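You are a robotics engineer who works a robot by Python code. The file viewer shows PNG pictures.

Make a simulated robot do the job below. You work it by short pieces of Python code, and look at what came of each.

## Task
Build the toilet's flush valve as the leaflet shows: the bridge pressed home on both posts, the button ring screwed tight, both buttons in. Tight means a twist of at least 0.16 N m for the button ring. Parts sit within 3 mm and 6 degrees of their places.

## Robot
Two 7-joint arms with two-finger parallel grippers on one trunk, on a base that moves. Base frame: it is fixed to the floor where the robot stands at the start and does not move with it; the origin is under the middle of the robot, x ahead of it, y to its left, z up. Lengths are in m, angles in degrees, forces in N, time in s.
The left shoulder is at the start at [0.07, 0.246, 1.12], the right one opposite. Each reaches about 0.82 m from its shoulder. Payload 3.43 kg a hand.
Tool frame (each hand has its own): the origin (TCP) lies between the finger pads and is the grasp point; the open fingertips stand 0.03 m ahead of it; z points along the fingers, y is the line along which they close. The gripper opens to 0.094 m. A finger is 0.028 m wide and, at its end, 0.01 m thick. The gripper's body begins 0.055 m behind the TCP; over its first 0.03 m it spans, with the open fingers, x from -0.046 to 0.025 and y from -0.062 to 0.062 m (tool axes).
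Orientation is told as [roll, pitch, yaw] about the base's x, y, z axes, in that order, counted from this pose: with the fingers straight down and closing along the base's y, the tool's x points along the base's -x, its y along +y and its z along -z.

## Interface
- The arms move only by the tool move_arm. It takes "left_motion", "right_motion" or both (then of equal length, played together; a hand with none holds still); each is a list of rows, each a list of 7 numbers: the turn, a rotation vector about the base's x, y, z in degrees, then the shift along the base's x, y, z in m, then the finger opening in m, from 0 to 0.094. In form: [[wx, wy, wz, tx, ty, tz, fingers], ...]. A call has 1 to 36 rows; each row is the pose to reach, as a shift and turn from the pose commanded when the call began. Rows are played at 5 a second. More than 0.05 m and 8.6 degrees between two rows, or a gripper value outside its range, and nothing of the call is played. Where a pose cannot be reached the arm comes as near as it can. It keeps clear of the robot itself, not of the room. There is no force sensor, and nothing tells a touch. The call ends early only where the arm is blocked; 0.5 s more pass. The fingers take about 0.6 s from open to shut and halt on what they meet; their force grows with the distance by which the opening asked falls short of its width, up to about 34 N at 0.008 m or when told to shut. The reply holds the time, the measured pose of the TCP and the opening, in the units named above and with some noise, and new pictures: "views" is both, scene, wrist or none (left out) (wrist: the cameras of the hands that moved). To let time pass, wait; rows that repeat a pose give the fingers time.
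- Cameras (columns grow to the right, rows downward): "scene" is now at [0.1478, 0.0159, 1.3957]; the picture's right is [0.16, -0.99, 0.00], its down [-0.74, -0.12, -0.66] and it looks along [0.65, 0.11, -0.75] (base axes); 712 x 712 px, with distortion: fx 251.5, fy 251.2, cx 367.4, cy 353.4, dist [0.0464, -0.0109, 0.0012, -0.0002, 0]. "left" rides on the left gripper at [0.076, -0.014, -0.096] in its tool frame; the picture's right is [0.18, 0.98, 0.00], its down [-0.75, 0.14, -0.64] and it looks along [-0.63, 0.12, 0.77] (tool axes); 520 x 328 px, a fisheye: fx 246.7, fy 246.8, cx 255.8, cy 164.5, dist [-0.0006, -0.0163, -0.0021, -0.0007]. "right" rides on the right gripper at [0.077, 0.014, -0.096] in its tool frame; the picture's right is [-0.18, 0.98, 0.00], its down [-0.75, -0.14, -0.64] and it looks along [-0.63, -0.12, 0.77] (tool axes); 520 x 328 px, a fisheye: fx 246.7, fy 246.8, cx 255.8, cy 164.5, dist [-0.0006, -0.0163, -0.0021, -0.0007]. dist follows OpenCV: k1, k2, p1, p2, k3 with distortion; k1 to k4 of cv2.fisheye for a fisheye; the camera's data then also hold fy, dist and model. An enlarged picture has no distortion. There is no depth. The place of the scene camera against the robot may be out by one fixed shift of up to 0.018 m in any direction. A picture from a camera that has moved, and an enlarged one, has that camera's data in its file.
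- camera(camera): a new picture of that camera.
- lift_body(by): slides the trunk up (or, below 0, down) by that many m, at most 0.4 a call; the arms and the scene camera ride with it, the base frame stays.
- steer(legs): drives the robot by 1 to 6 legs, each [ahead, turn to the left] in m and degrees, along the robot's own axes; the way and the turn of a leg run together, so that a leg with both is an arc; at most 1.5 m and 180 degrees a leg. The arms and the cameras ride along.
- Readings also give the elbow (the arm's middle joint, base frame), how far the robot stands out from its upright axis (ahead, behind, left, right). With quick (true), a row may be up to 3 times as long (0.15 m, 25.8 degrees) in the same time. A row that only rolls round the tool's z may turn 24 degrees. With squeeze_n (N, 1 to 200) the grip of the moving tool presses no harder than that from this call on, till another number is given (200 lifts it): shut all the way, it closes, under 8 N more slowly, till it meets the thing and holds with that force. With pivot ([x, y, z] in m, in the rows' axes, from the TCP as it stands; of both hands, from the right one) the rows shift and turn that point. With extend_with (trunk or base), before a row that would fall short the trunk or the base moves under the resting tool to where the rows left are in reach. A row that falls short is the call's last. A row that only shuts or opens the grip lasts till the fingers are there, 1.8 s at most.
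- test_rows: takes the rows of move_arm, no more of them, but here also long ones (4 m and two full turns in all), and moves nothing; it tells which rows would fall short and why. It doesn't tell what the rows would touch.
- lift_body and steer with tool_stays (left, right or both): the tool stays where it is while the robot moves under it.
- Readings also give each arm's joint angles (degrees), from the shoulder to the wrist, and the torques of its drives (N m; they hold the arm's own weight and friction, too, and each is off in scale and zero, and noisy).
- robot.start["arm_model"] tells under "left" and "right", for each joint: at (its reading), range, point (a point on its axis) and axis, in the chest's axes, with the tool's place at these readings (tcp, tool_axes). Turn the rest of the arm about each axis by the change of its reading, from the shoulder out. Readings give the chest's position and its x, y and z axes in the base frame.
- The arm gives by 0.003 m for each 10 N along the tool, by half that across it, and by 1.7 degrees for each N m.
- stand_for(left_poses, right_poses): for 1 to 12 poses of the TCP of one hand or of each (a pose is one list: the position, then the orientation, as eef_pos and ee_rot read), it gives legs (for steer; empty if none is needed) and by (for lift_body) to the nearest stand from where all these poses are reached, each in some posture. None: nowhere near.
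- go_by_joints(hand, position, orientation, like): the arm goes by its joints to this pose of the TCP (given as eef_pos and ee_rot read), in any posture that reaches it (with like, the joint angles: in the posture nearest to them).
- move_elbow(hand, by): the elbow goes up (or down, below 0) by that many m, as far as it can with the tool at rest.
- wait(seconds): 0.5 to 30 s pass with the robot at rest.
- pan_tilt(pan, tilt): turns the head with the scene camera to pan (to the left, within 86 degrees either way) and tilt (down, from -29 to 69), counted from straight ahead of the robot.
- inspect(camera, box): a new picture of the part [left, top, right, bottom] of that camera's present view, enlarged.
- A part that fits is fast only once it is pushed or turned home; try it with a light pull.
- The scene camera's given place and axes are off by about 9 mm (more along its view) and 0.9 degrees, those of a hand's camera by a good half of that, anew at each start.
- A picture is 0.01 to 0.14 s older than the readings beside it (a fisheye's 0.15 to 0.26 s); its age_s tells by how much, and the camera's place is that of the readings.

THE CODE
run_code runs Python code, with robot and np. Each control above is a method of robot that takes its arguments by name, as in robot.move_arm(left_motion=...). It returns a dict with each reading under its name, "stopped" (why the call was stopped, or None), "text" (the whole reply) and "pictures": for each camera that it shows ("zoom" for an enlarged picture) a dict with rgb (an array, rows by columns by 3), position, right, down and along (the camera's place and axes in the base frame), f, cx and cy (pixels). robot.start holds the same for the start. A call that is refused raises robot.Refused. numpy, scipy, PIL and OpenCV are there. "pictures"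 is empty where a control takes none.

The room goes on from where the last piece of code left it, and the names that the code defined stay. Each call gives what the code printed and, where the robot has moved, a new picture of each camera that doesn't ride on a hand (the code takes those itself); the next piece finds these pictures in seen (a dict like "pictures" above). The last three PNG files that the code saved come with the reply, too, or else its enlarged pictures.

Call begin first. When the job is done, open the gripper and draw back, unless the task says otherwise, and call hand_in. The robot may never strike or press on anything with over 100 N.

Request:
begin()

```text
The code runs in /workdir/runs/start0.
clock: 0.0
left_eef_pos: [0.5314, 0.2404, 1.1399]
left_ee_rot: [-0.1, 0.0, 0.0]
left_width: 0.0938
left_joint angles: [158.8, 6.9, 7.8, 83.2, 17.7, -91.5, 34.2]
left_joint torques: [13.98, -0.21, 1.32, -8.02, -0.14, -0.02, 0.01]
left_elbow: [0.2003, 0.2784, 1.3778]
right_eef_pos: [0.4033, -0.1311, 1.1138]
right_ee_rot: [0.0, 0.0, 0.0]
right_width: 0.0939
right_joint angles: [143.9, 40.4, 62.6, 112.7, 97.1, 104.8, -151.9]
right_joint torques: [11.82, -2.26, 4.79, -4.4, 0.16, -0.07, -0.14]
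right_elbow: [0.2206, -0.4144, 1.305]
trunk travel left (down, up): [-0.7, 0.14]
robot x, y, heading: [0.0013, 0.0003, -0.2]
stands out: [0.59, 0.272, 0.333, 0.488]
chest position: [0.0004, 0.0006, 1.1201]
chest axes: [[1.0, 0.0, -0.0001], [0.0, 1.0, 0.0], [0.0001, 0.0, 1.0]]
head pan, tilt: [9.3, 48.5]
at 0 s; pictures: scene
```

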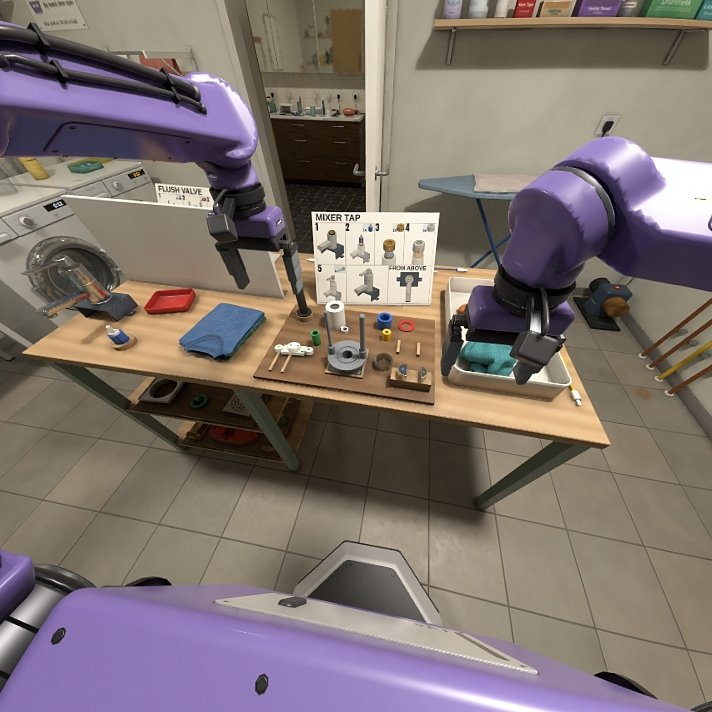

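```python
print(robot.start.keys())
print(robot.start['arm_model'])
r=robot.inspect(camera='scene',box=[240,280,450,420])
r=robot.inspect(camera='scene',box=[300,200,450,320])
r=robot.inspect(camera='scene',box=[130,160,250,240])
print(r['text'])
```

```text
dict_keys(['stopped', 'text', 'clock', 'left_eef_pos', 'left_ee_rot', 'left_width', 'left_joint angles', 'left_joint torques', 'left_elbow', 'right_eef_pos', 'right_ee_rot', 'right_width', 'right_joint angles', 'right_joint torques', 'right_elbow', 'trunk travel left (down, up)', 'robot x, y, heading', 'stands out', 'chest position', 'chest axes', 'head pan, tilt', 'pictures', 'arm_model'])
{'left': {'at': [158.83, 6.89, 7.77, 83.17, 17.73, -91.51, 34.21], 'range': [[-66.0, 170.0], [-23.0, 147.0], [-147.0, 147.0], [2.0, 144.0], [-164.0, 164.0], [-164.0, 164.0], [-172.0, 172.0]], 'point': [[0.0699, 0.1771, 0.0001], [0.0699, 0.2463, 0.0001], [0.101, 0.2567, 0.0805], [0.2012, 0.2771, 0.258], [0.3119, 0.2683, 0.2618], [0.5315, 0.2413, 0.2095], [0.5316, 0.2413, 0.1545]], 'axis': [[0.0, -1.0, 0.0], [-0.9325, 0.0, 0.3611], [-0.3585, -0.12, -0.9258], [0.0831, 0.9837, -0.1597], [-0.9659, 0.119, 0.2302], [-0.4869, -0.7162, 0.5], [-0.0003, 0.0, 1.0]], 'slides': [False, False, False, False, False, False, False], 'tcp': [0.5316, 0.2413, 0.0195], 'tool_axes': [[-1.0, 0.0, -0.0003], [0.0, 1.0, 0.0], [0.0003, 0.0, -1.0]]}, 'right': {'at': [143.91, 40.39, 62.6, 112.69, 97.06, 104.81, -151.92], 'range': [[-66.0, 170.0], [-23.0, 147.0], [-147.0, 147.0], [2.0, 144.0], [-164.0, 164.0], [-164.0, 164.0], [-172.0, 172.0]], 'point': [[0.0699, -0.1771, 0.0001], [0.0699, -0.2463, 0.0001], [0.1088, -0.3026, 0.0535], [0.2208, -0.4138, 0.184], [0.2929, -0.3303, 0.1968], [0.4027, -0.1315, 0.1835], [0.4027, -0.1316, 0.1285]], 'axis': [[0.0, -1.0,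 0.0], [0.8081, 0.0, -0.589], [0.4486, -0.648, 0.6155], [-0.5419, 0.3505, 0.7639], [0.4826, 0.8739, -0.0585], [-0.4075, 0.7639, -0.5003], [0.0002, -0.0001, -1.0]], 'slides': [False, False, False, False, False, False, False], 'tcp': [0.4027, -0.1316, -0.0065], 'tool_axes': [[-1.0, 0.0, -0.0002], [0.0, 1.0, -0.0001], [0.0002, -0.0001, -1.0]]}}
6.19 times; it has an f, cx and cy of its own
at 0 s; pictures: 002_zoom.png, 003_zoom.png, 004_zoom.png
```

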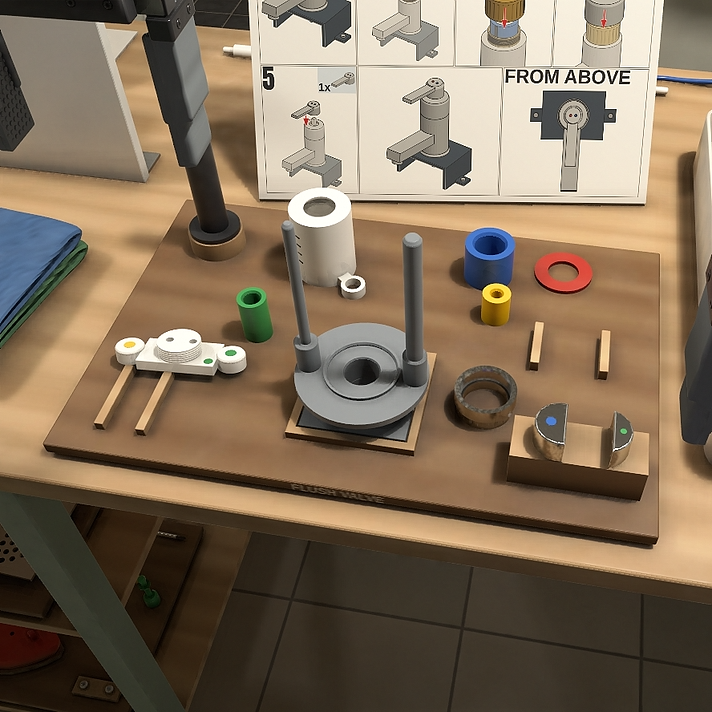

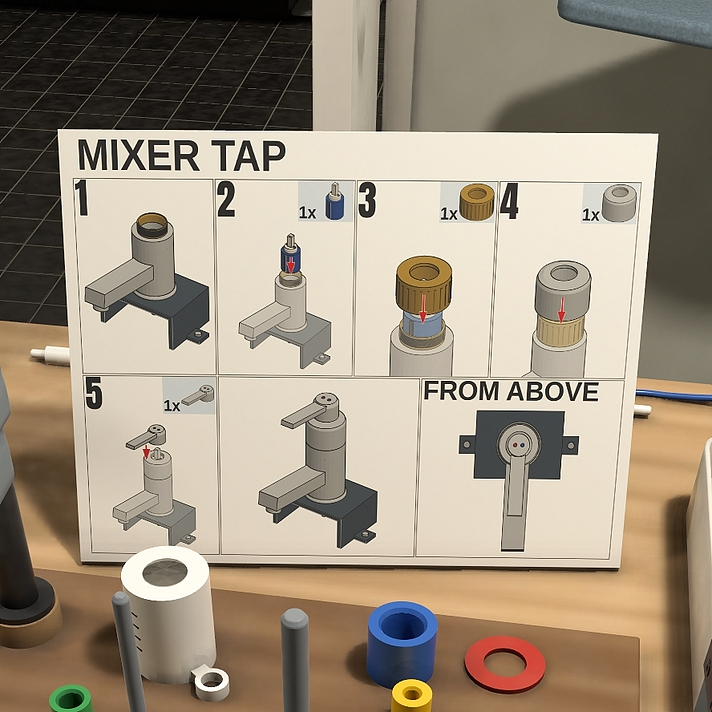

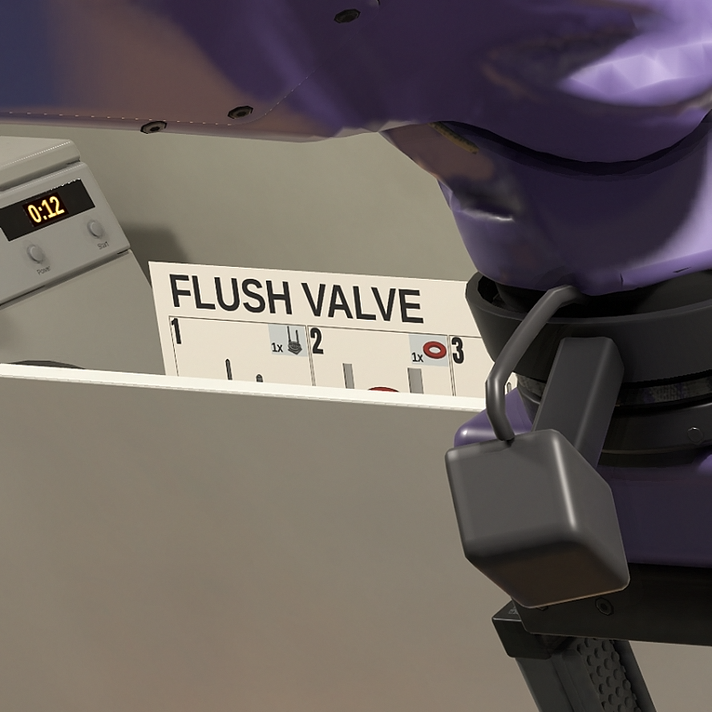

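```python
import cv2, os
from PIL import Image
from scipy.spatial.transform import Rotation as Rot
np.set_printoptions(precision=4,suppress=True,linewidth=160)
def save(p,name):
    Image.fromarray(p['rgb'] if isinstance(p,dict) else p).save(name)
L=robot.camera(camera='left'); R=robot.camera(camera='right'); S=robot.camera(camera='scene')
for nm,r in (('left',L),('right',R),('scene',S)):
    p=r['pictures'][nm]
    print(nm,{k:v for k,v in p.items() if k!='rgb'})
    save(p,nm+'.png')
print(L['text'])
```

```text
left {'position': array([0.4543, 0.2275, 1.2339]), 'right': array([-0.1842,  0.9829,  0.0013]), 'down': array([0.754 , 0.1405, 0.6417]), 'along': array([ 0.6305,  0.1191, -0.767 ]), 'f': 246.7, 'cx': 255.8, 'cy': 164.5, 'fy': 246.8, 'dist': array([-0.0006, -0.0163, -0.0021, -0.0007]), 'model': 'fisheye', 'age_s': 0.223}
right {'position': array([ 0.3252, -0.116 ,  1.21  ]), 'right': array([ 0.1841,  0.9829, -0.0012]), 'down': array([ 0.7531, -0.1403,  0.6428]), 'along': array([ 0.6316, -0.1191, -0.766 ]), 'f': 246.7, 'cx': 255.8, 'cy': 164.5, 'fy': 246.8, 'dist': array([-0.0006, -0.0163, -0.0021, -0.0007]), 'model': 'fisheye', 'age_s': 0.225}
scene {'position': array([0.1478, 0.0159, 1.3957]), 'right': array([ 0.1612, -0.9869,  0.    ]), 'down': array([-0.7387, -0.1207, -0.6631]), 'along': array([ 0.6545,  0.1069, -0.7485]), 'f': 251.5, 'cx': 367.4, 'cy': 353.4, 'fy': 251.2, 'dist': array([ 0.0464, -0.0109,  0.0012, -0.0002,  0.    ]), 'model': 'radial', 'age_s': 0.022}
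taken
at 0 s; pictures: left.png, right.png, scene.png
```

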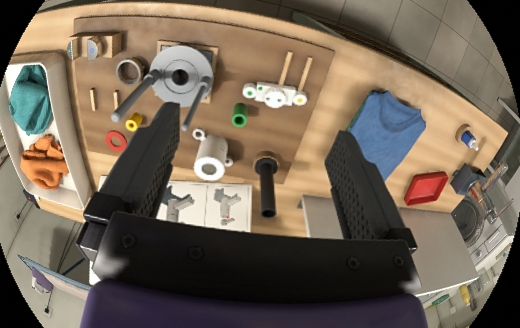

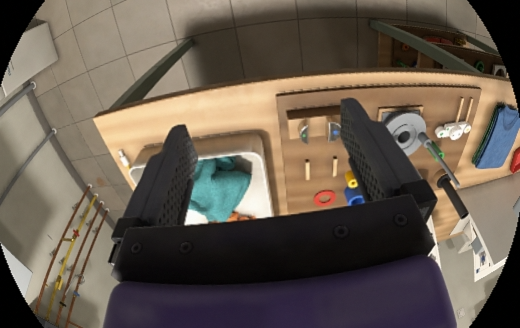

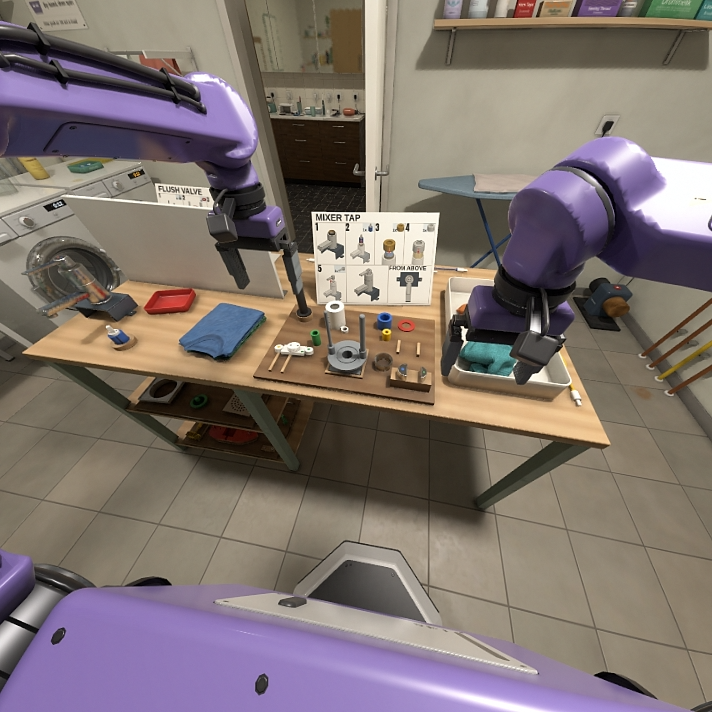

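```python
def Kmat(p): return np.array([[p['f'],0,p['cx']],[0,p.get('fy',p['f']),p['cy']],[0,0,1.]])
def Rc(p): return np.array([p['right'],p['down'],p['along']]).T
def ray(p,uv):
    uv=np.array(uv,float).reshape(-1,1,2)
    m=p.get('model')
    if m=='fisheye':
        x=(uv[:,0,0]-p['cx'])/p['f']; y=(uv[:,0,1]-p['cy'])/p['fy']
        td=np.hypot(x,y); th=td.copy(); k=p['dist']
        for i in range(20):
            th=td/(1+k[0]*th**2+k[1]*th**4+k[2]*th**6+k[3]*th**8)
        s=np.sin(th)/np.maximum(td,1e-9)
        d=np.c_[x*s,y*s,np.cos(th)]
    else:
        if m=='radial': n=cv2.undistortPointsIter(uv,Kmat(p),np.array(p['dist']),None,None,(3,50,1e-9)).reshape(-1,2)
        else: n=np.c_[(uv[:,0,0]-p['cx'])/p['f'],(uv[:,0,1]-p['cy'])/p.get('fy',p['f'])]
        d=np.c_[n,np.ones(len(n))]
    d=d@Rc(p).T; d/=np.linalg.norm(d,axis=1)[:,None]
    return d[0] if len(d)==1 else d
def proj(p,X):
    X=np.array(X,float).reshape(-1,3); c=(X-p['position'])@Rc(p)
    m=p.get('model')
    if m=='fisheye':
        r=np.hypot(c[:,0],c[:,1]); th=np.arctan2(r,c[:,2]); k=p['dist']
        td=th*(1+k[0]*th**2+k[1]*th**4+k[2]*th**6+k[3]*th**8)
        uv=np.c_[p['cx']+p['f']*td*c[:,0]/np.maximum(r,1e-12),p['cy']+p['fy']*td*c[:,1]/np.maximum(r,1e-12)]
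    elif m=='radial':
        uv=cv2.projectPoints(c.reshape(-1,1,3),np.zeros(3),np.zeros(3),Kmat(p),np.array(p['dist']))[0].reshape(-1,2)
    else:
        uv=np.c_[p['cx']+p['f']*c[:,0]/c[:,2],p['cy']+p.get('fy',p['f'])*c[:,1]/c[:,2]]
    return uv[0] if len(uv)==1 else uv
def onz(p,uv,z):
    d=ray(p,uv); o=p['position']
    if d.ndim==1: return o+d*(z-o[2])/d[2]
    return o+d*((z-o[2])/d[:,2])[:,None]
def tri(obs):
    A=np.zeros((3,3)); b=np.zeros(3); ds=[]
    for p,uv in obs:
        d=ray(p,uv); M=np.eye(3)-np.outer(d,d); A+=M; b+=M@p['position']; ds.append((M,p['position']))
    X=np.linalg.solve(A,b)
    return X,np.array([np.linalg.norm(M@(X-o)) for M,o in ds])*1000
pl,pr,ps=L['pictures']['left'],R['pictures']['right'],S['pictures']['scene']
print('red washer',tri([(pl,(116,141)),(pr,(324,199)),(ps,(406,326))]))
print('base hole',tri([(pl,(180,77)),(pr,(403,135)),(ps,(347,354))]))
print('board corner FL',tri([(pl,(335,50)),(pr,(480,91)),(ps,(254,375))]))
print('board corner FR',tri([(pl,(75,17)),(pr,(277,94)),(ps,(434,402))]))
print('partition R bottom',tri([(pl,(304,196)),(ps,(283,298))]))
for uv in [(23,355),(610,445),(283,298),(125,281),(316,304),(431,304)]:
    print(uv,onz(ps,uv,0.85))
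print(r['pictures']['zoom'].keys())
```

```text
red washer (array([ 0.7808, -0.0243,  0.8268]), array([ 4.1527, 11.053 , 14.6243]))
base hole (array([0.605 , 0.1358, 0.8528]), array([ 6.3951, 10.2102, 14.8641]))
board corner FL (array([0.5246, 0.3897, 0.8104]), array([ 8.7477,  9.6087, 14.517 ]))
board corner FR (array([ 0.5017, -0.1053,  0.8259]), array([1.3956, 8.4228, 9.1925]))
partition R bottom (array([0.7844, 0.3937, 0.8996]), array([7.787, 7.787]))
(23, 355) [0.468  1.0297 0.85  ]
(610, 445) [ 0.4512 -0.4595  0.85  ]
(283, 298) [0.8379 0.4342 0.85  ]
(125, 281) [0.8371 1.044  0.85  ]
(316, 304) [0.8242 0.3085 0.85  ]
(431, 304) [ 0.8888 -0.0882  0.85  ]
Traceback (most recent call last):
  File "code3", line 50, in <module>
    print(r['pictures']['zoom'].keys())
          ~~~~~~~~~~~~~^^^^^^^^
KeyError: 'zoom'
at 0 s; pictures: none, as the robot has not moved
```

```python
R0=np.diag([-1.,1,-1])
def rpy2R(a): return Rot.from_euler('xyz',a,degrees=True).as_matrix()@R0
def R2rpy(R): return Rot.from_matrix(R@R0.T).as_euler('xyz',degrees=True)
st={}
def upd(r):
    for k,v in r.items():
        if k not in('pictures','text'): st[k]=v
    if r.get('stopped'): print('STOPPED:',r['stopped'])
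    return r
upd(robot.start)
def pose(h): return np.array(st[h+'_eef_pos']),rpy2R(st[h+'_ee_rot'])
def show(h=None):
    for k in ([h] if h else ['left','right']):
        print(k,st[k+'_eef_pos'],st[k+'_ee_rot'],st[k+'_width'],'J',st[k+'_joint angles'])
r=upd(robot.lift_body(by=0.135)); print(r['text'])
r=upd(robot.pan_tilt(pan=40,tilt=30))
```

```text
clock: 2.4
left_eef_pos: [0.532, 0.2411, 1.273]
left_ee_rot: [-0.1, 0.0, 0.0]
left_width: 0.0938
left_joint angles: [158.8, 6.9, 7.7, 83.2, 17.8, -91.5, 34.1]
left_joint torques: [14.6, 0.29, 1.35, -8.3, -0.11, -0.12, 0.05]
left_elbow: [0.1992, 0.2748, 1.5146]
right_eef_pos: [0.4032, -0.1316, 1.2472]
right_ee_rot: [0.0, 0.0, 0.0]
right_width: 0.0939
right_joint angles: [143.9, 40.4, 62.5, 112.7, 97.1, 104.7, -151.9]
right_joint torques: [12.0, -3.05, 4.84, -4.4, 0.17, 0.02, -0.17]
right_elbow: [0.2213, -0.416, 1.4384]
trunk travel left (down, up): [-0.835, 0.005]
robot x, y, heading: [0.0013, 0.0003, -0.2]
stands out: [0.591, 0.272, 0.333, 0.488]
chest position: [0.0003, -0.0001, 1.2548]
chest axes: [[1.0, 0.0, -0.0004], [0.0, 1.0, 0.0], [0.0004, 0.0, 1.0]]
head pan, tilt: [9.3, 48.5]
at 4 s; pictures: scene
```

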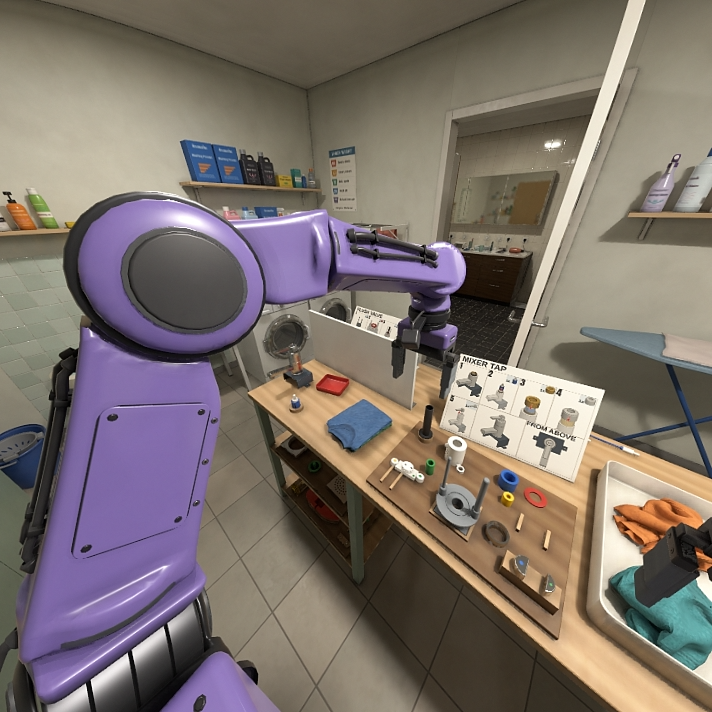

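```python
ps2=seen['scene']
z=robot.inspect(camera='scene',box=[300,285,430,415])['pictures']['zoom']
print({k:v for k,v in z.items() if k!='rgb'})
print('part TL',tri([(ps,(65,196)),(ps2,(309,310))]))
print('leaf TL',tri([(ps,(155,184)),(ps2,(357,304))]))
print('part BR',tri([(ps,(283,298)),(ps2,(412,409))]))
print('mixer TL',tri([(ps,(311,211)),(ps2,(461,355))]))
print('mixer TR',tri([(ps,(440,212)),(ps2,(605,389))]))
print('washer',tri([(ps,(406,326)),(ps2,(535,497))]))
```

```text
{'position': array([0.1402, 0.0749, 1.5656]), 'right': array([ 0.6407, -0.7678, -0.0001]), 'down': array([-0.3853, -0.3214, -0.865 ]), 'along': array([ 0.6641,  0.5543, -0.5017]), 'f': 1379.7, 'cx': 368.8, 'cy': 374.7, 'age_s': 0.015}
part TL (array([0.899 , 1.0987, 1.107 ]), array([1.3957, 1.3957]))
leaf TL (array([1.2121, 1.0571, 1.0636]), array([5.2972, 5.2972]))
part BR (array([0.8714, 0.4482, 0.8286]), array([5.8876, 5.8876]))
mixer TL (array([0.9663, 0.3243, 1.0978]), array([2.9471, 2.9471]))
mixer TR (array([ 1.0916, -0.0765,  1.0729]), array([1.696, 1.696]))
washer (array([ 0.7907, -0.0135,  0.8254]), array([3.3382, 3.3382]))
at 4 s; pictures: 011_zoom.png
```

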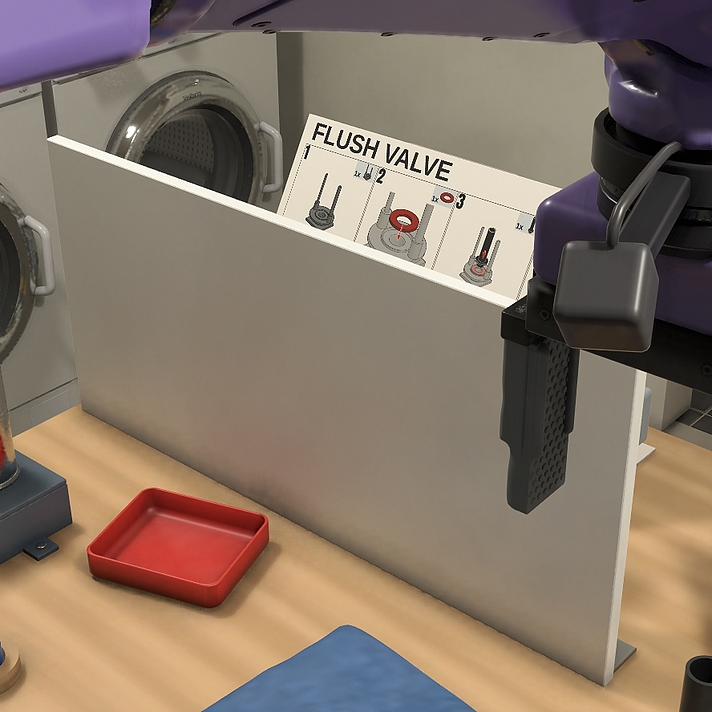

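```python
print(onz(ps,(350,541),0.2),onz(ps,(350,541),0.3),onz(ps,(480,508),0),onz(ps,(294,470),0))
r=robot.stand_for(left_poses=[[0.9,0.8,1.28,0,-25,0]])
print(r['text'])
r=upd(robot.pan_tilt(pan=80,tilt=55))
```

```text
[0.2498 0.0989 0.2   ] [0.2413 0.092  0.3   ] [ 0.4902 -0.4677  0.    ] [0.5063 0.4614 0.    ]
legs: [[0.0, 69.4], [0.6408, 0.0], [0.0, -84.4]]
by: 0.0
at 5 s; pictures: scene
```

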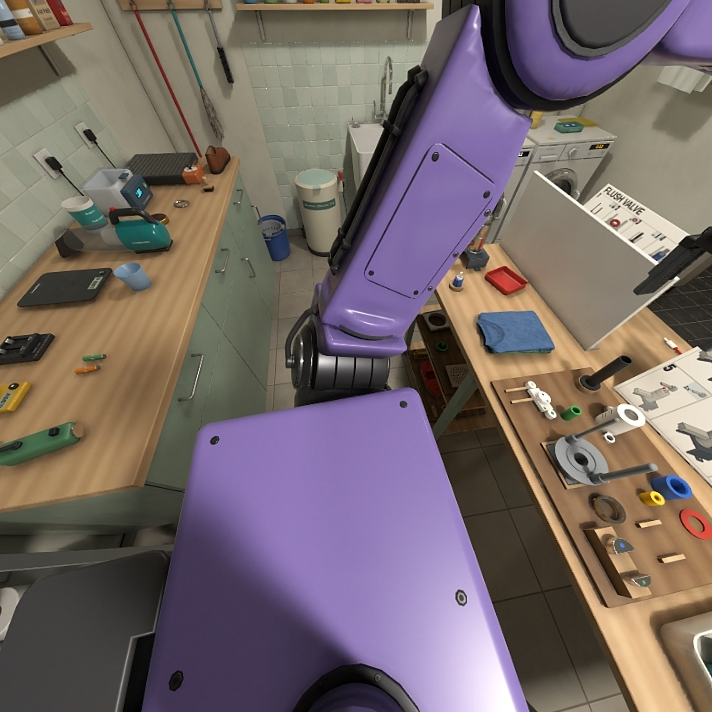

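```python
p=seen['scene']
for uv in [(143,487),(238,155)]: print(onz(p,uv,0.9))
for uv in [(268,385),(279,265)]: print(onz(p,uv,0.0))
for uv in [(432,285),(640,710)]: print(onz(p,uv,0.81))
for uv in [(440,435)]: print(onz(p,uv,0.0))
r=upd(robot.pan_tilt(pan=-80,tilt=55))
```

```text
[-0.391   0.2571  0.9   ]
[-0.3951  2.1715  0.9   ]
[-0.4524  0.9981  0.    ]
[-0.4065  2.3154  0.    ]
[0.4839 0.8787 0.81  ]
[ 0.4785 -0.2269  0.81  ]
[0.5746 0.4751 0.    ]
at 8 s; pictures: scene
```

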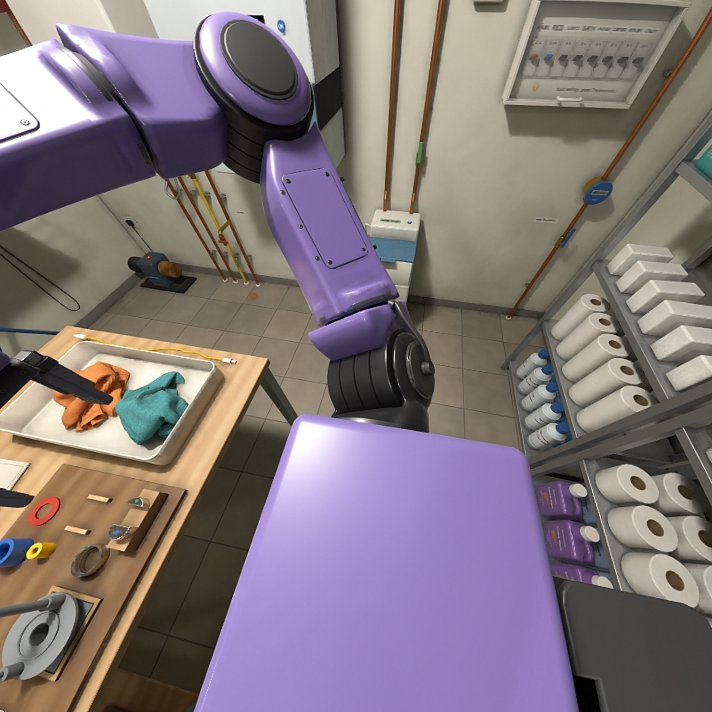

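```python
p=seen['scene']; print(onz(p,(503,367),0))
upd(robot.pan_tilt(pan=0,tilt=60))
r=upd(robot.steer(legs=[[0.06,0],[0,83]])); print(r['text'])
```

```text
[-0.7062 -1.1898  0.    ]
clock: 14.9
left_eef_pos: [-0.1142, 0.5569, 1.2743]
left_ee_rot: [0.0, 0.1, 82.9]
left_width: 0.0938
left_joint angles: [158.9, 6.8, 7.7, 83.3, 17.8, -91.5, 34.2]
left_joint torques: [13.55, 0.13, 1.24, -8.15, -0.16, -0.09, -0.01]
left_elbow: [-0.1896, 0.233, 1.5121]
right_eef_pos: [0.2398, 0.3844, 1.2489]
right_ee_rot: [0.1, -0.1, 83.0]
right_width: 0.0939
right_joint angles: [143.9, 40.3, 62.5, 112.7, 97.1, 104.7, -151.9]
right_joint torques: [11.63, -2.37, 4.82, -4.37, 0.13, -0.05, -0.15]
right_elbow: [0.5002, 0.1681, 1.4413]
trunk travel left (down, up): [-0.835, 0.005]
robot x, y, heading: [0.0576, 0.0008, 83.1]
stands out: [0.59, 0.272, 0.333, 0.487]
chest position: [0.0588, 0.001, 1.2547]
chest axes: [[0.1216, 0.9926, -0.0001], [-0.9926, 0.1216, -0.0003], [-0.0003, 0.0002, 1.0]]
head pan, tilt: [-0.1, 60.0]
at 15 s; pictures: scene
```

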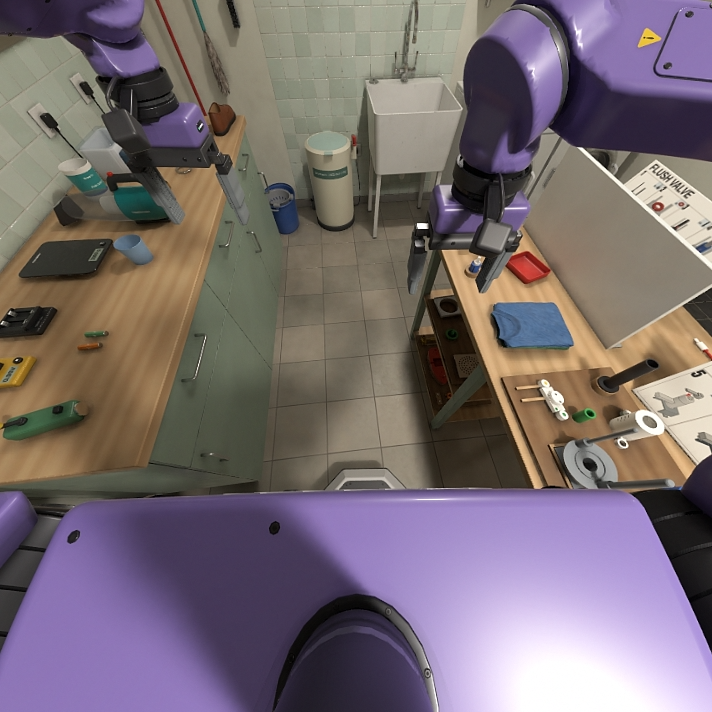

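```python
r=upd(robot.steer(legs=[[0.58,0],[0,-95]])); print(r['text'])
r=upd(robot.pan_tilt(pan=15,tilt=45))
```

```text
clock: 22.4
left_eef_pos: [0.7026, 0.6764, 1.2738]
left_ee_rot: [-0.1, 0.0, -13.4]
left_width: 0.0938
left_joint angles: [158.8, 6.8, 7.7, 83.1, 17.8, -91.5, 34.2]
left_joint torques: [14.43, 0.12, 1.41, -7.81, -0.14, 0.02, 0.0]
left_elbow: [0.3901, 0.7876, 1.5123]
right_eef_pos: [0.49, 0.3433, 1.2473]
right_ee_rot: [-0.1, 0.1, -13.4]
right_width: 0.0939
right_joint angles: [143.9, 40.4, 62.5, 112.8, 97.1, 104.7, -151.9]
right_joint torques: [11.87, -2.88, 4.76, -4.29, 0.13, -0.02, -0.16]
right_elbow: [0.249, 0.1109, 1.4406]
trunk travel left (down, up): [-0.835, 0.005]
robot x, y, heading: [0.13, 0.5697, -13.4]
stands out: [0.59, 0.272, 0.333, 0.487]
chest position: [0.1309, 0.5664, 1.2549]
chest axes: [[0.9727, -0.2321, -0.0001], [0.2321, 0.9727, -0.0004], [0.0002, 0.0004, 1.0]]
head pan, tilt: [-0.1, 60.0]
at 24 s; pictures: scene
```

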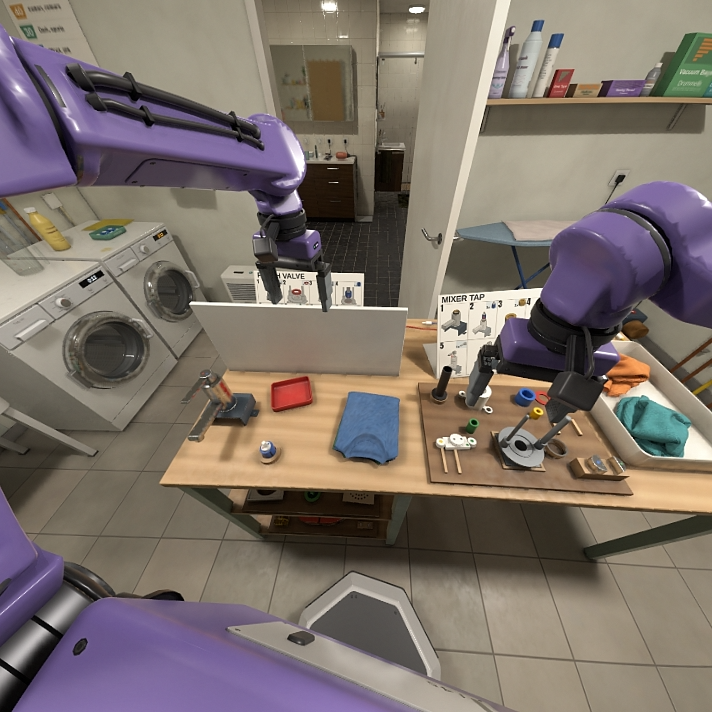

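```python
cmd={}; grip={'left':0.094,'right':0.094}
def sync(h=None):
    for k in ([h] if h else ['left','right']): cmd[k]=pose(k)
sync()
def mkrows(h,way,step=0.04,astep=7.5):
    p0,Ra=cmd[h]; rows=[]; pp,Rp,wp=p0,Ra,grip[h]
    for (p,R_,w) in way:
        p=pp if p is None else np.array(p,float); R_=Rp if R_ is None else R_; w=wp if w is None else w
        rv=Rot.from_matrix(R_@Rp.T).as_rotvec()
        n=int(max(1,np.ceil(np.linalg.norm(p-pp)/step-1e-6),np.ceil(np.degrees(np.linalg.norm(rv))/astep-1e-6)))
        for i in range(1,n+1):
            t=i/n; Ri=Rot.from_rotvec(rv*t).as_matrix()@Rp
            rows.append(list(np.degrees(Rot.from_matrix(Ri@Ra.T).as_rotvec()))+list(pp+(p-pp)*t-p0)+[wp+(w-wp)*t])
        pp,Rp,wp=p,R_,w
    return [[float(x) for x in r] for r in rows],(pp,Rp,wp)
def path(h,way,step=0.04,astep=7.5,hold=0,quiet=False,**kw):
    rows,(pp,Rp,wp)=mkrows(h,way,step,astep)
    rows+= [rows[-1]]*hold
    assert len(rows)<=36,len(rows)
    r=upd(robot.move_arm(**{h+'_motion':rows},**kw))
    grip[h]=wp; pm,Rm=pose(h)
    e=pm-pp; ea=np.degrees(Rot.from_matrix(Rm@Rp.T).as_rotvec())
    if r['stopped']: sync(h); print(r['text'])
    else: cmd[h]=(pp,Rp)
    if not quiet: print(h,'at',pm,st[h+'_ee_rot'],'w',st[h+'_width'],'err mm',np.round(e*1000,1),'deg',np.round(ea,1))
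    return r
def go(h,p=None,R_=None,w=None,**kw):
    if R_ is not None and np.ndim(R_)==1: R_=rpy2R(R_)
    return path(h,[(p,R_,w)],**kw)
def test(h,way):
    way=[(p,rpy2R(R_) if (R_ is not None and np.ndim(R_)==1) else R_,w) for p,R_,w in way]
    rows,_=mkrows(h,way,0.06,12)
    r=robot.test_rows(**{h+'_motion':rows}); print(len(rows),r['text']); return r
def cam(c): return robot.camera(camera=c)['pictures'][c]
def zoom(c,box): return robot.inspect(camera=c,box=[int(round(b)) for b in box])['pictures']['zoom']
test('left',[([0.88,0.80,1.29],[0,-25,0],None)])
```

```text
4 every row is in reach
at 24 s; pictures: scene
```

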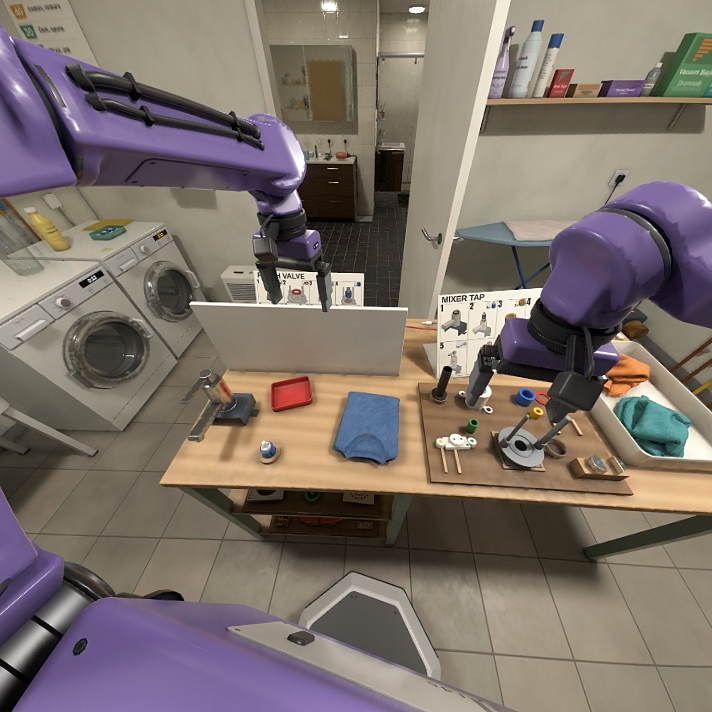

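```python
go('left',[0.90,0.80,1.27],[0,-30,-5])
p=cam('left'); save(p['rgb'][::-1,::-1].copy(),'l.png')
```

```text
left at [0.9001 0.7994 1.2708] [0.1, -30.0, -5.0] w 0.0938 err mm [ 0.1 -0.6  0.8] deg [ 0.1 -0.   0.1]
at 26 s; pictures: scene, l.png
```

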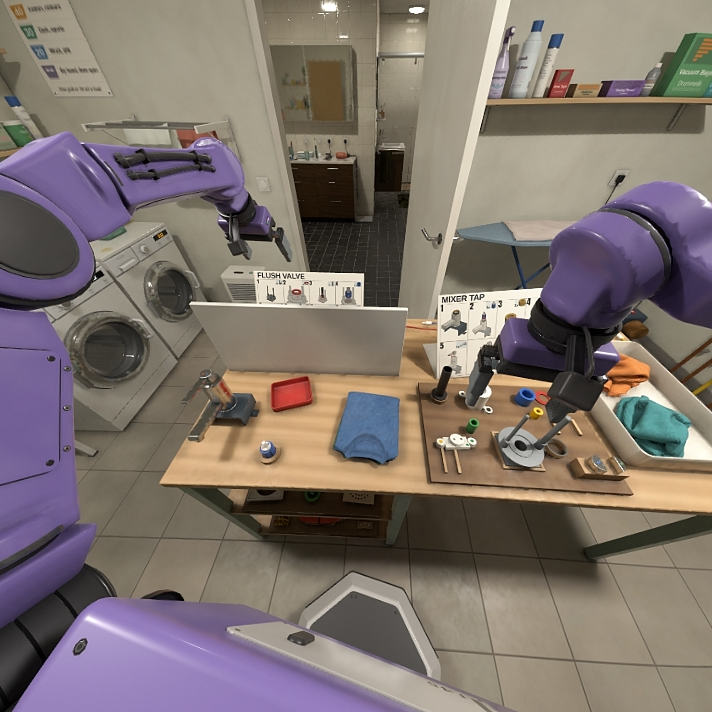

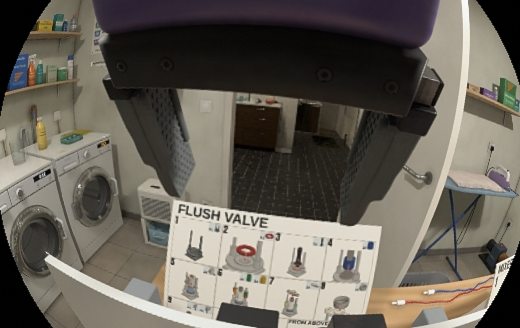

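```python
test('left',[([0.96,0.80,1.24],[0,-20,-5],None)])
go('left',[0.95,0.80,1.24],[0,-20,-5])
p=cam('left'); save(p['rgb'][::-1,::-1].copy(),'l.png')
```

```text
2 left hand would fall short: row 2 (row 2: the arm is stretched; short by 0.028 m and 4.0 degrees; no clear posture reaches the last pose from here; it does with the base 0.1 m ahead and 0.0 to the left; it does with the tool turned by [-3.0, -30.0, 0.0] degrees about the base axes; with extend_with the robot looks for a place from which the rows are in reach)
left at [0.9319 0.8015 1.2485] [0.1, -23.5, -5.0] w 0.0938 err mm [-18.1   1.5   8.5] deg [-0.2 -3.5  0. ]
at 28 s; pictures: scene, l.png
```

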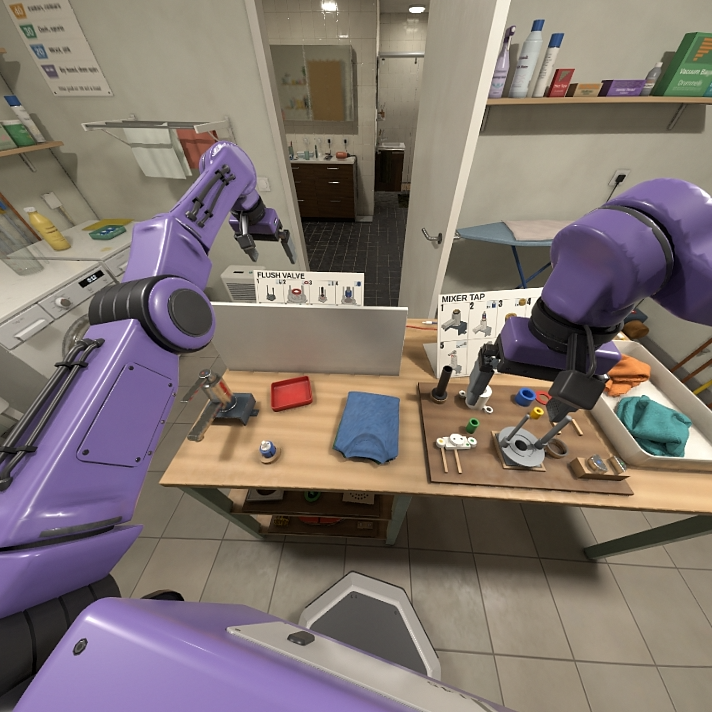

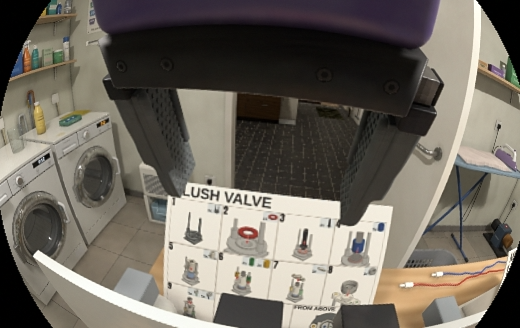

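```python
sync('left')
def zf(c,box,name,flip=True):
    z=zoom(c,box); save(z['rgb'][::-1,::-1].copy() if flip else z['rgb'],name); return z
def fb(b): return [520-b[2],328-b[3],520-b[0],328-b[1]]
z=zf('left',fb([155,190,285,272]),'a.png'); print(z['rgb'].shape)
z=zf('left',fb([270,200,400,282]),'b.png')
z=zf('left',fb([150,246,280,328]),'c.png')
```

```text
(520, 520, 3)
at 28 s; pictures: a.png, b.png, c.png
```

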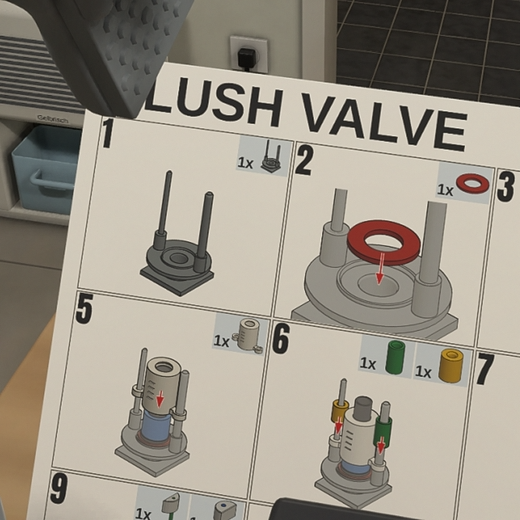

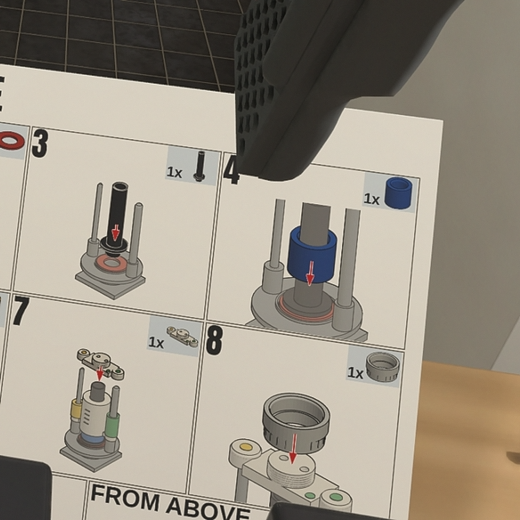

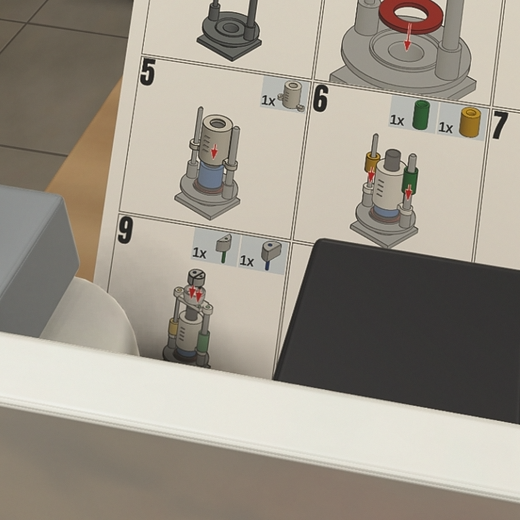

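```python
def zc(c,u,v,s,name,flip=True):
    b=[u-s/2,v-s/2,u+s/2,v+s/2]
    if flip: b=fb(b)
    z=zoom(c,b); im=z['rgb'][::-1,::-1].copy() if flip else z['rgb']
    save(cv2.resize(im,None,fx=1.7,fy=1.7,interpolation=cv2.INTER_CUBIC),name); return z
zc('left',192,268,56,'a.png');zc('left',243,278,56,'b.png');zc('left',297,285,56,'c.png')
```

```text
at 28 s; pictures: a.png, b.png, c.png
```

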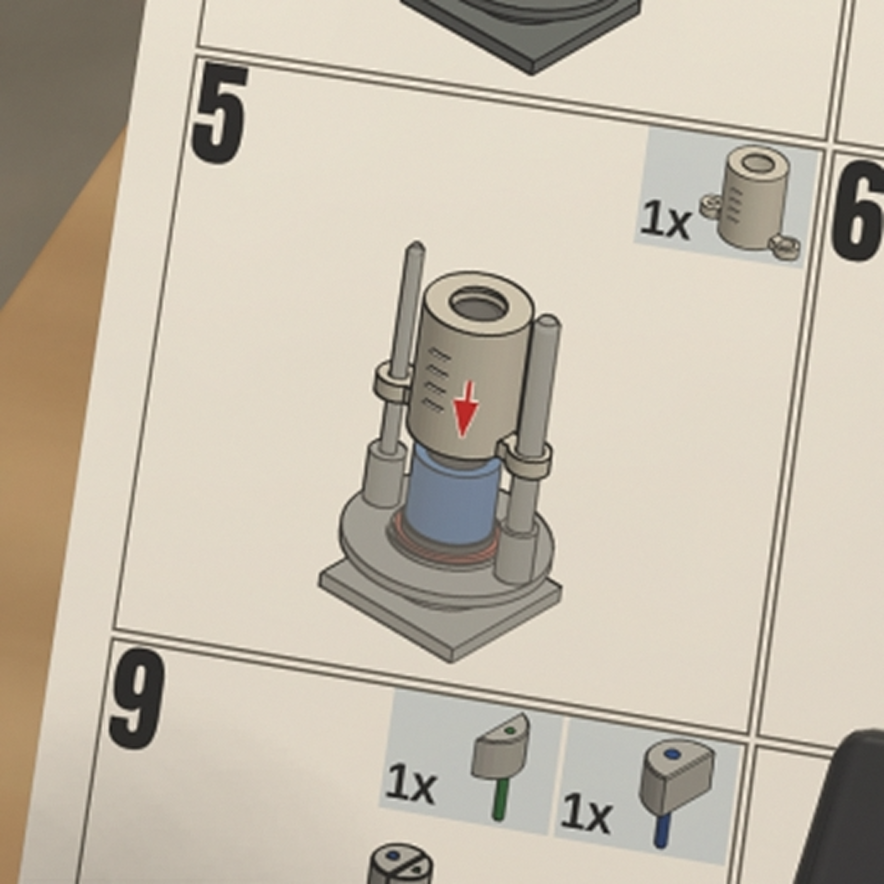

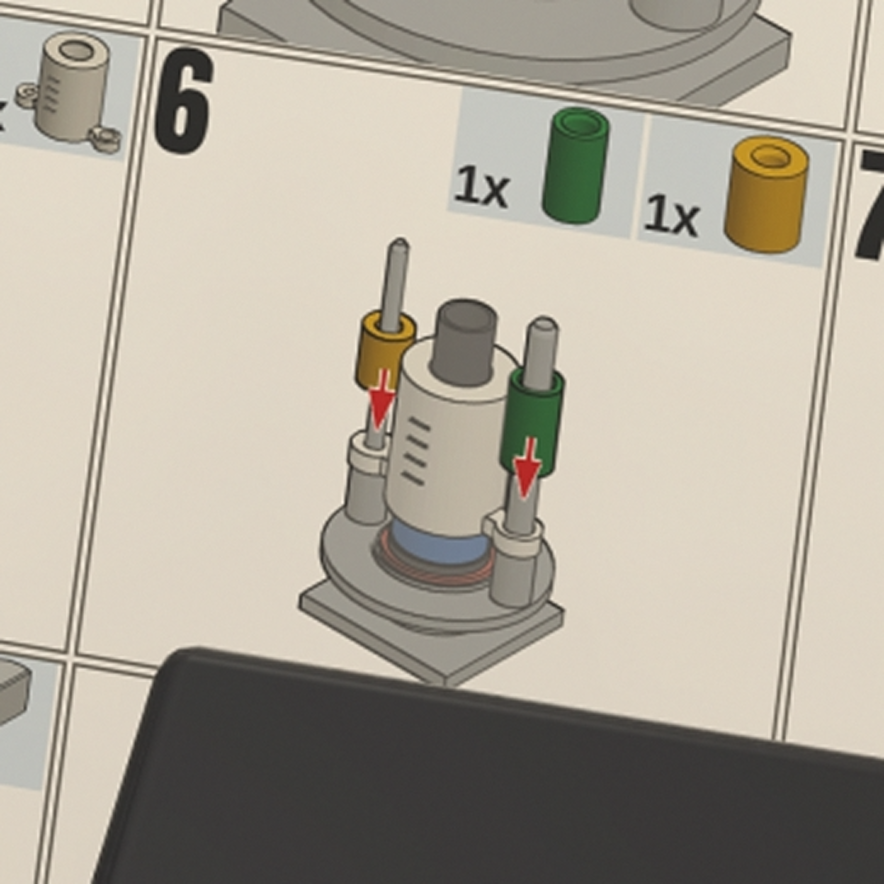

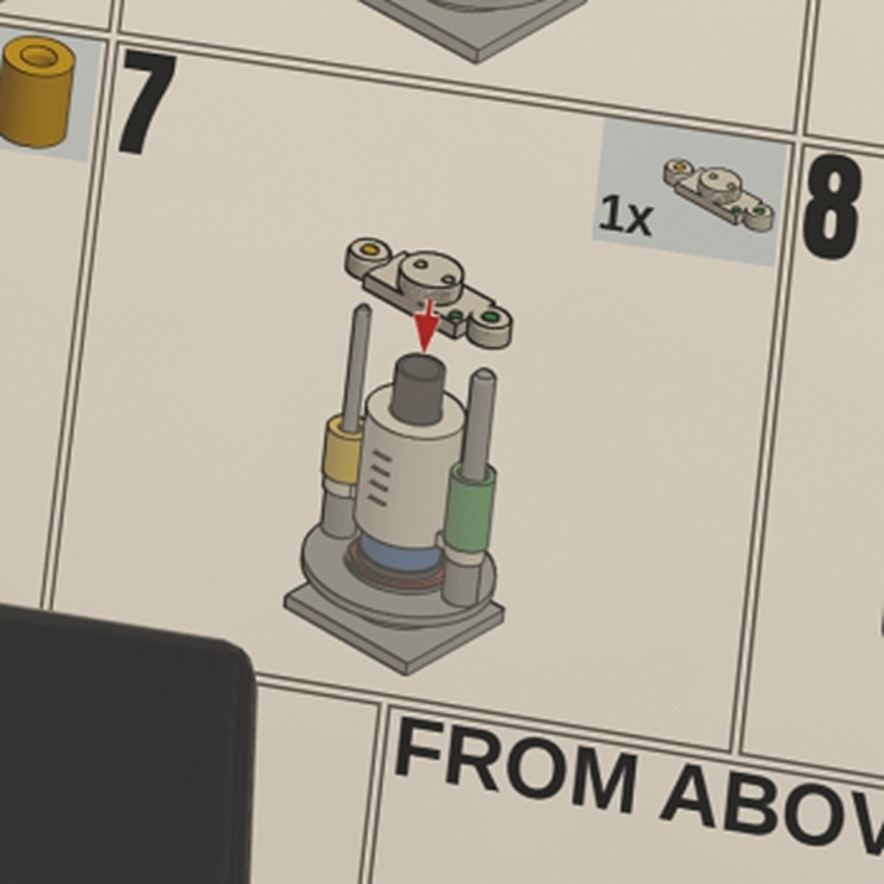

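```python
zc('left',347,290,56,'a.png');zc('left',195,303,50,'b.png');zc('left',320,303,50,'c.png')
```

```text
at 28 s; pictures: a.png, b.png, c.png
```

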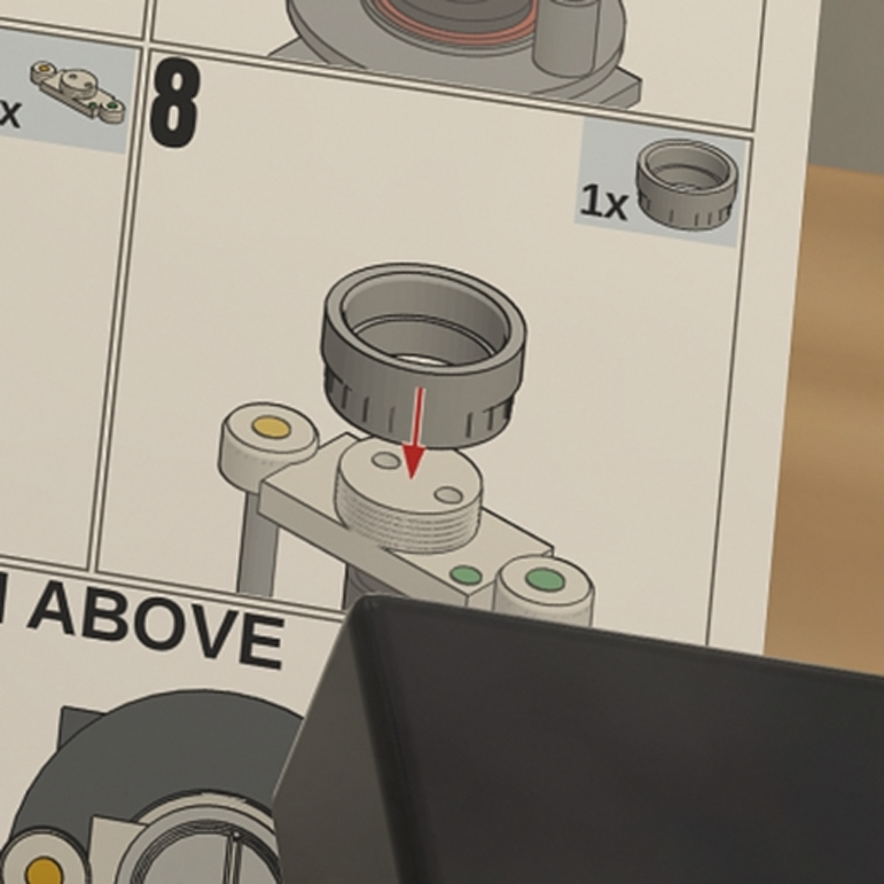

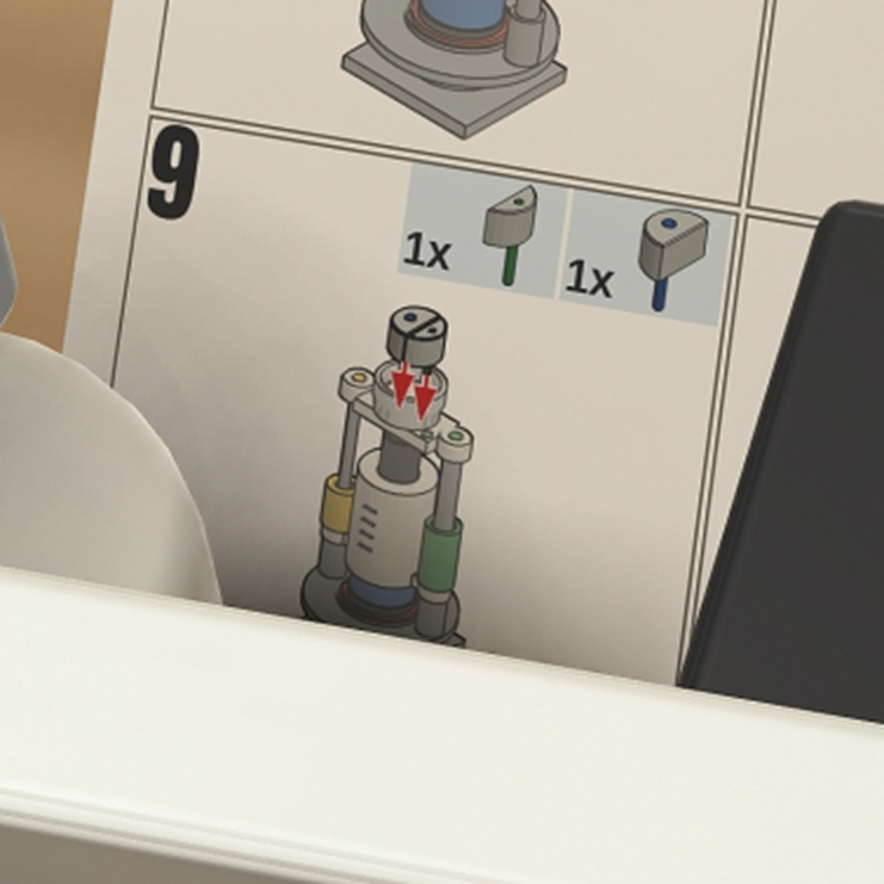

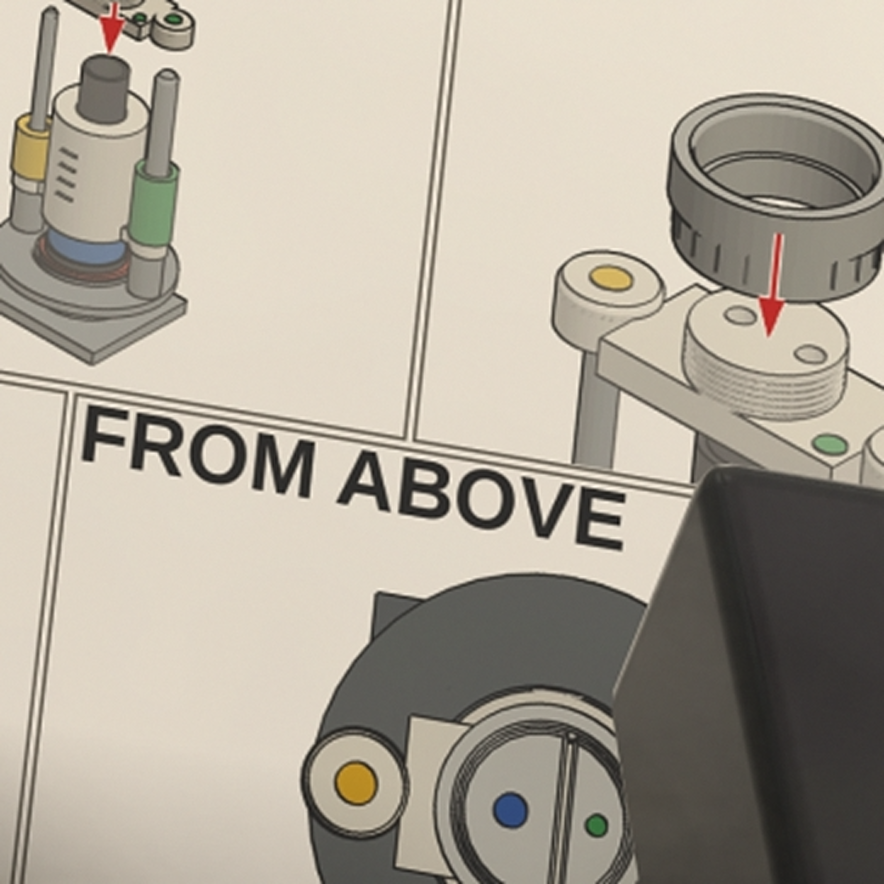

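```python
zc('left',248,232,60,'a.png');zc('left',305,238,60,'b.png');zc('left',358,245,60,'c.png')
```

```text
at 28 s; pictures: a.png, b.png, c.png
```

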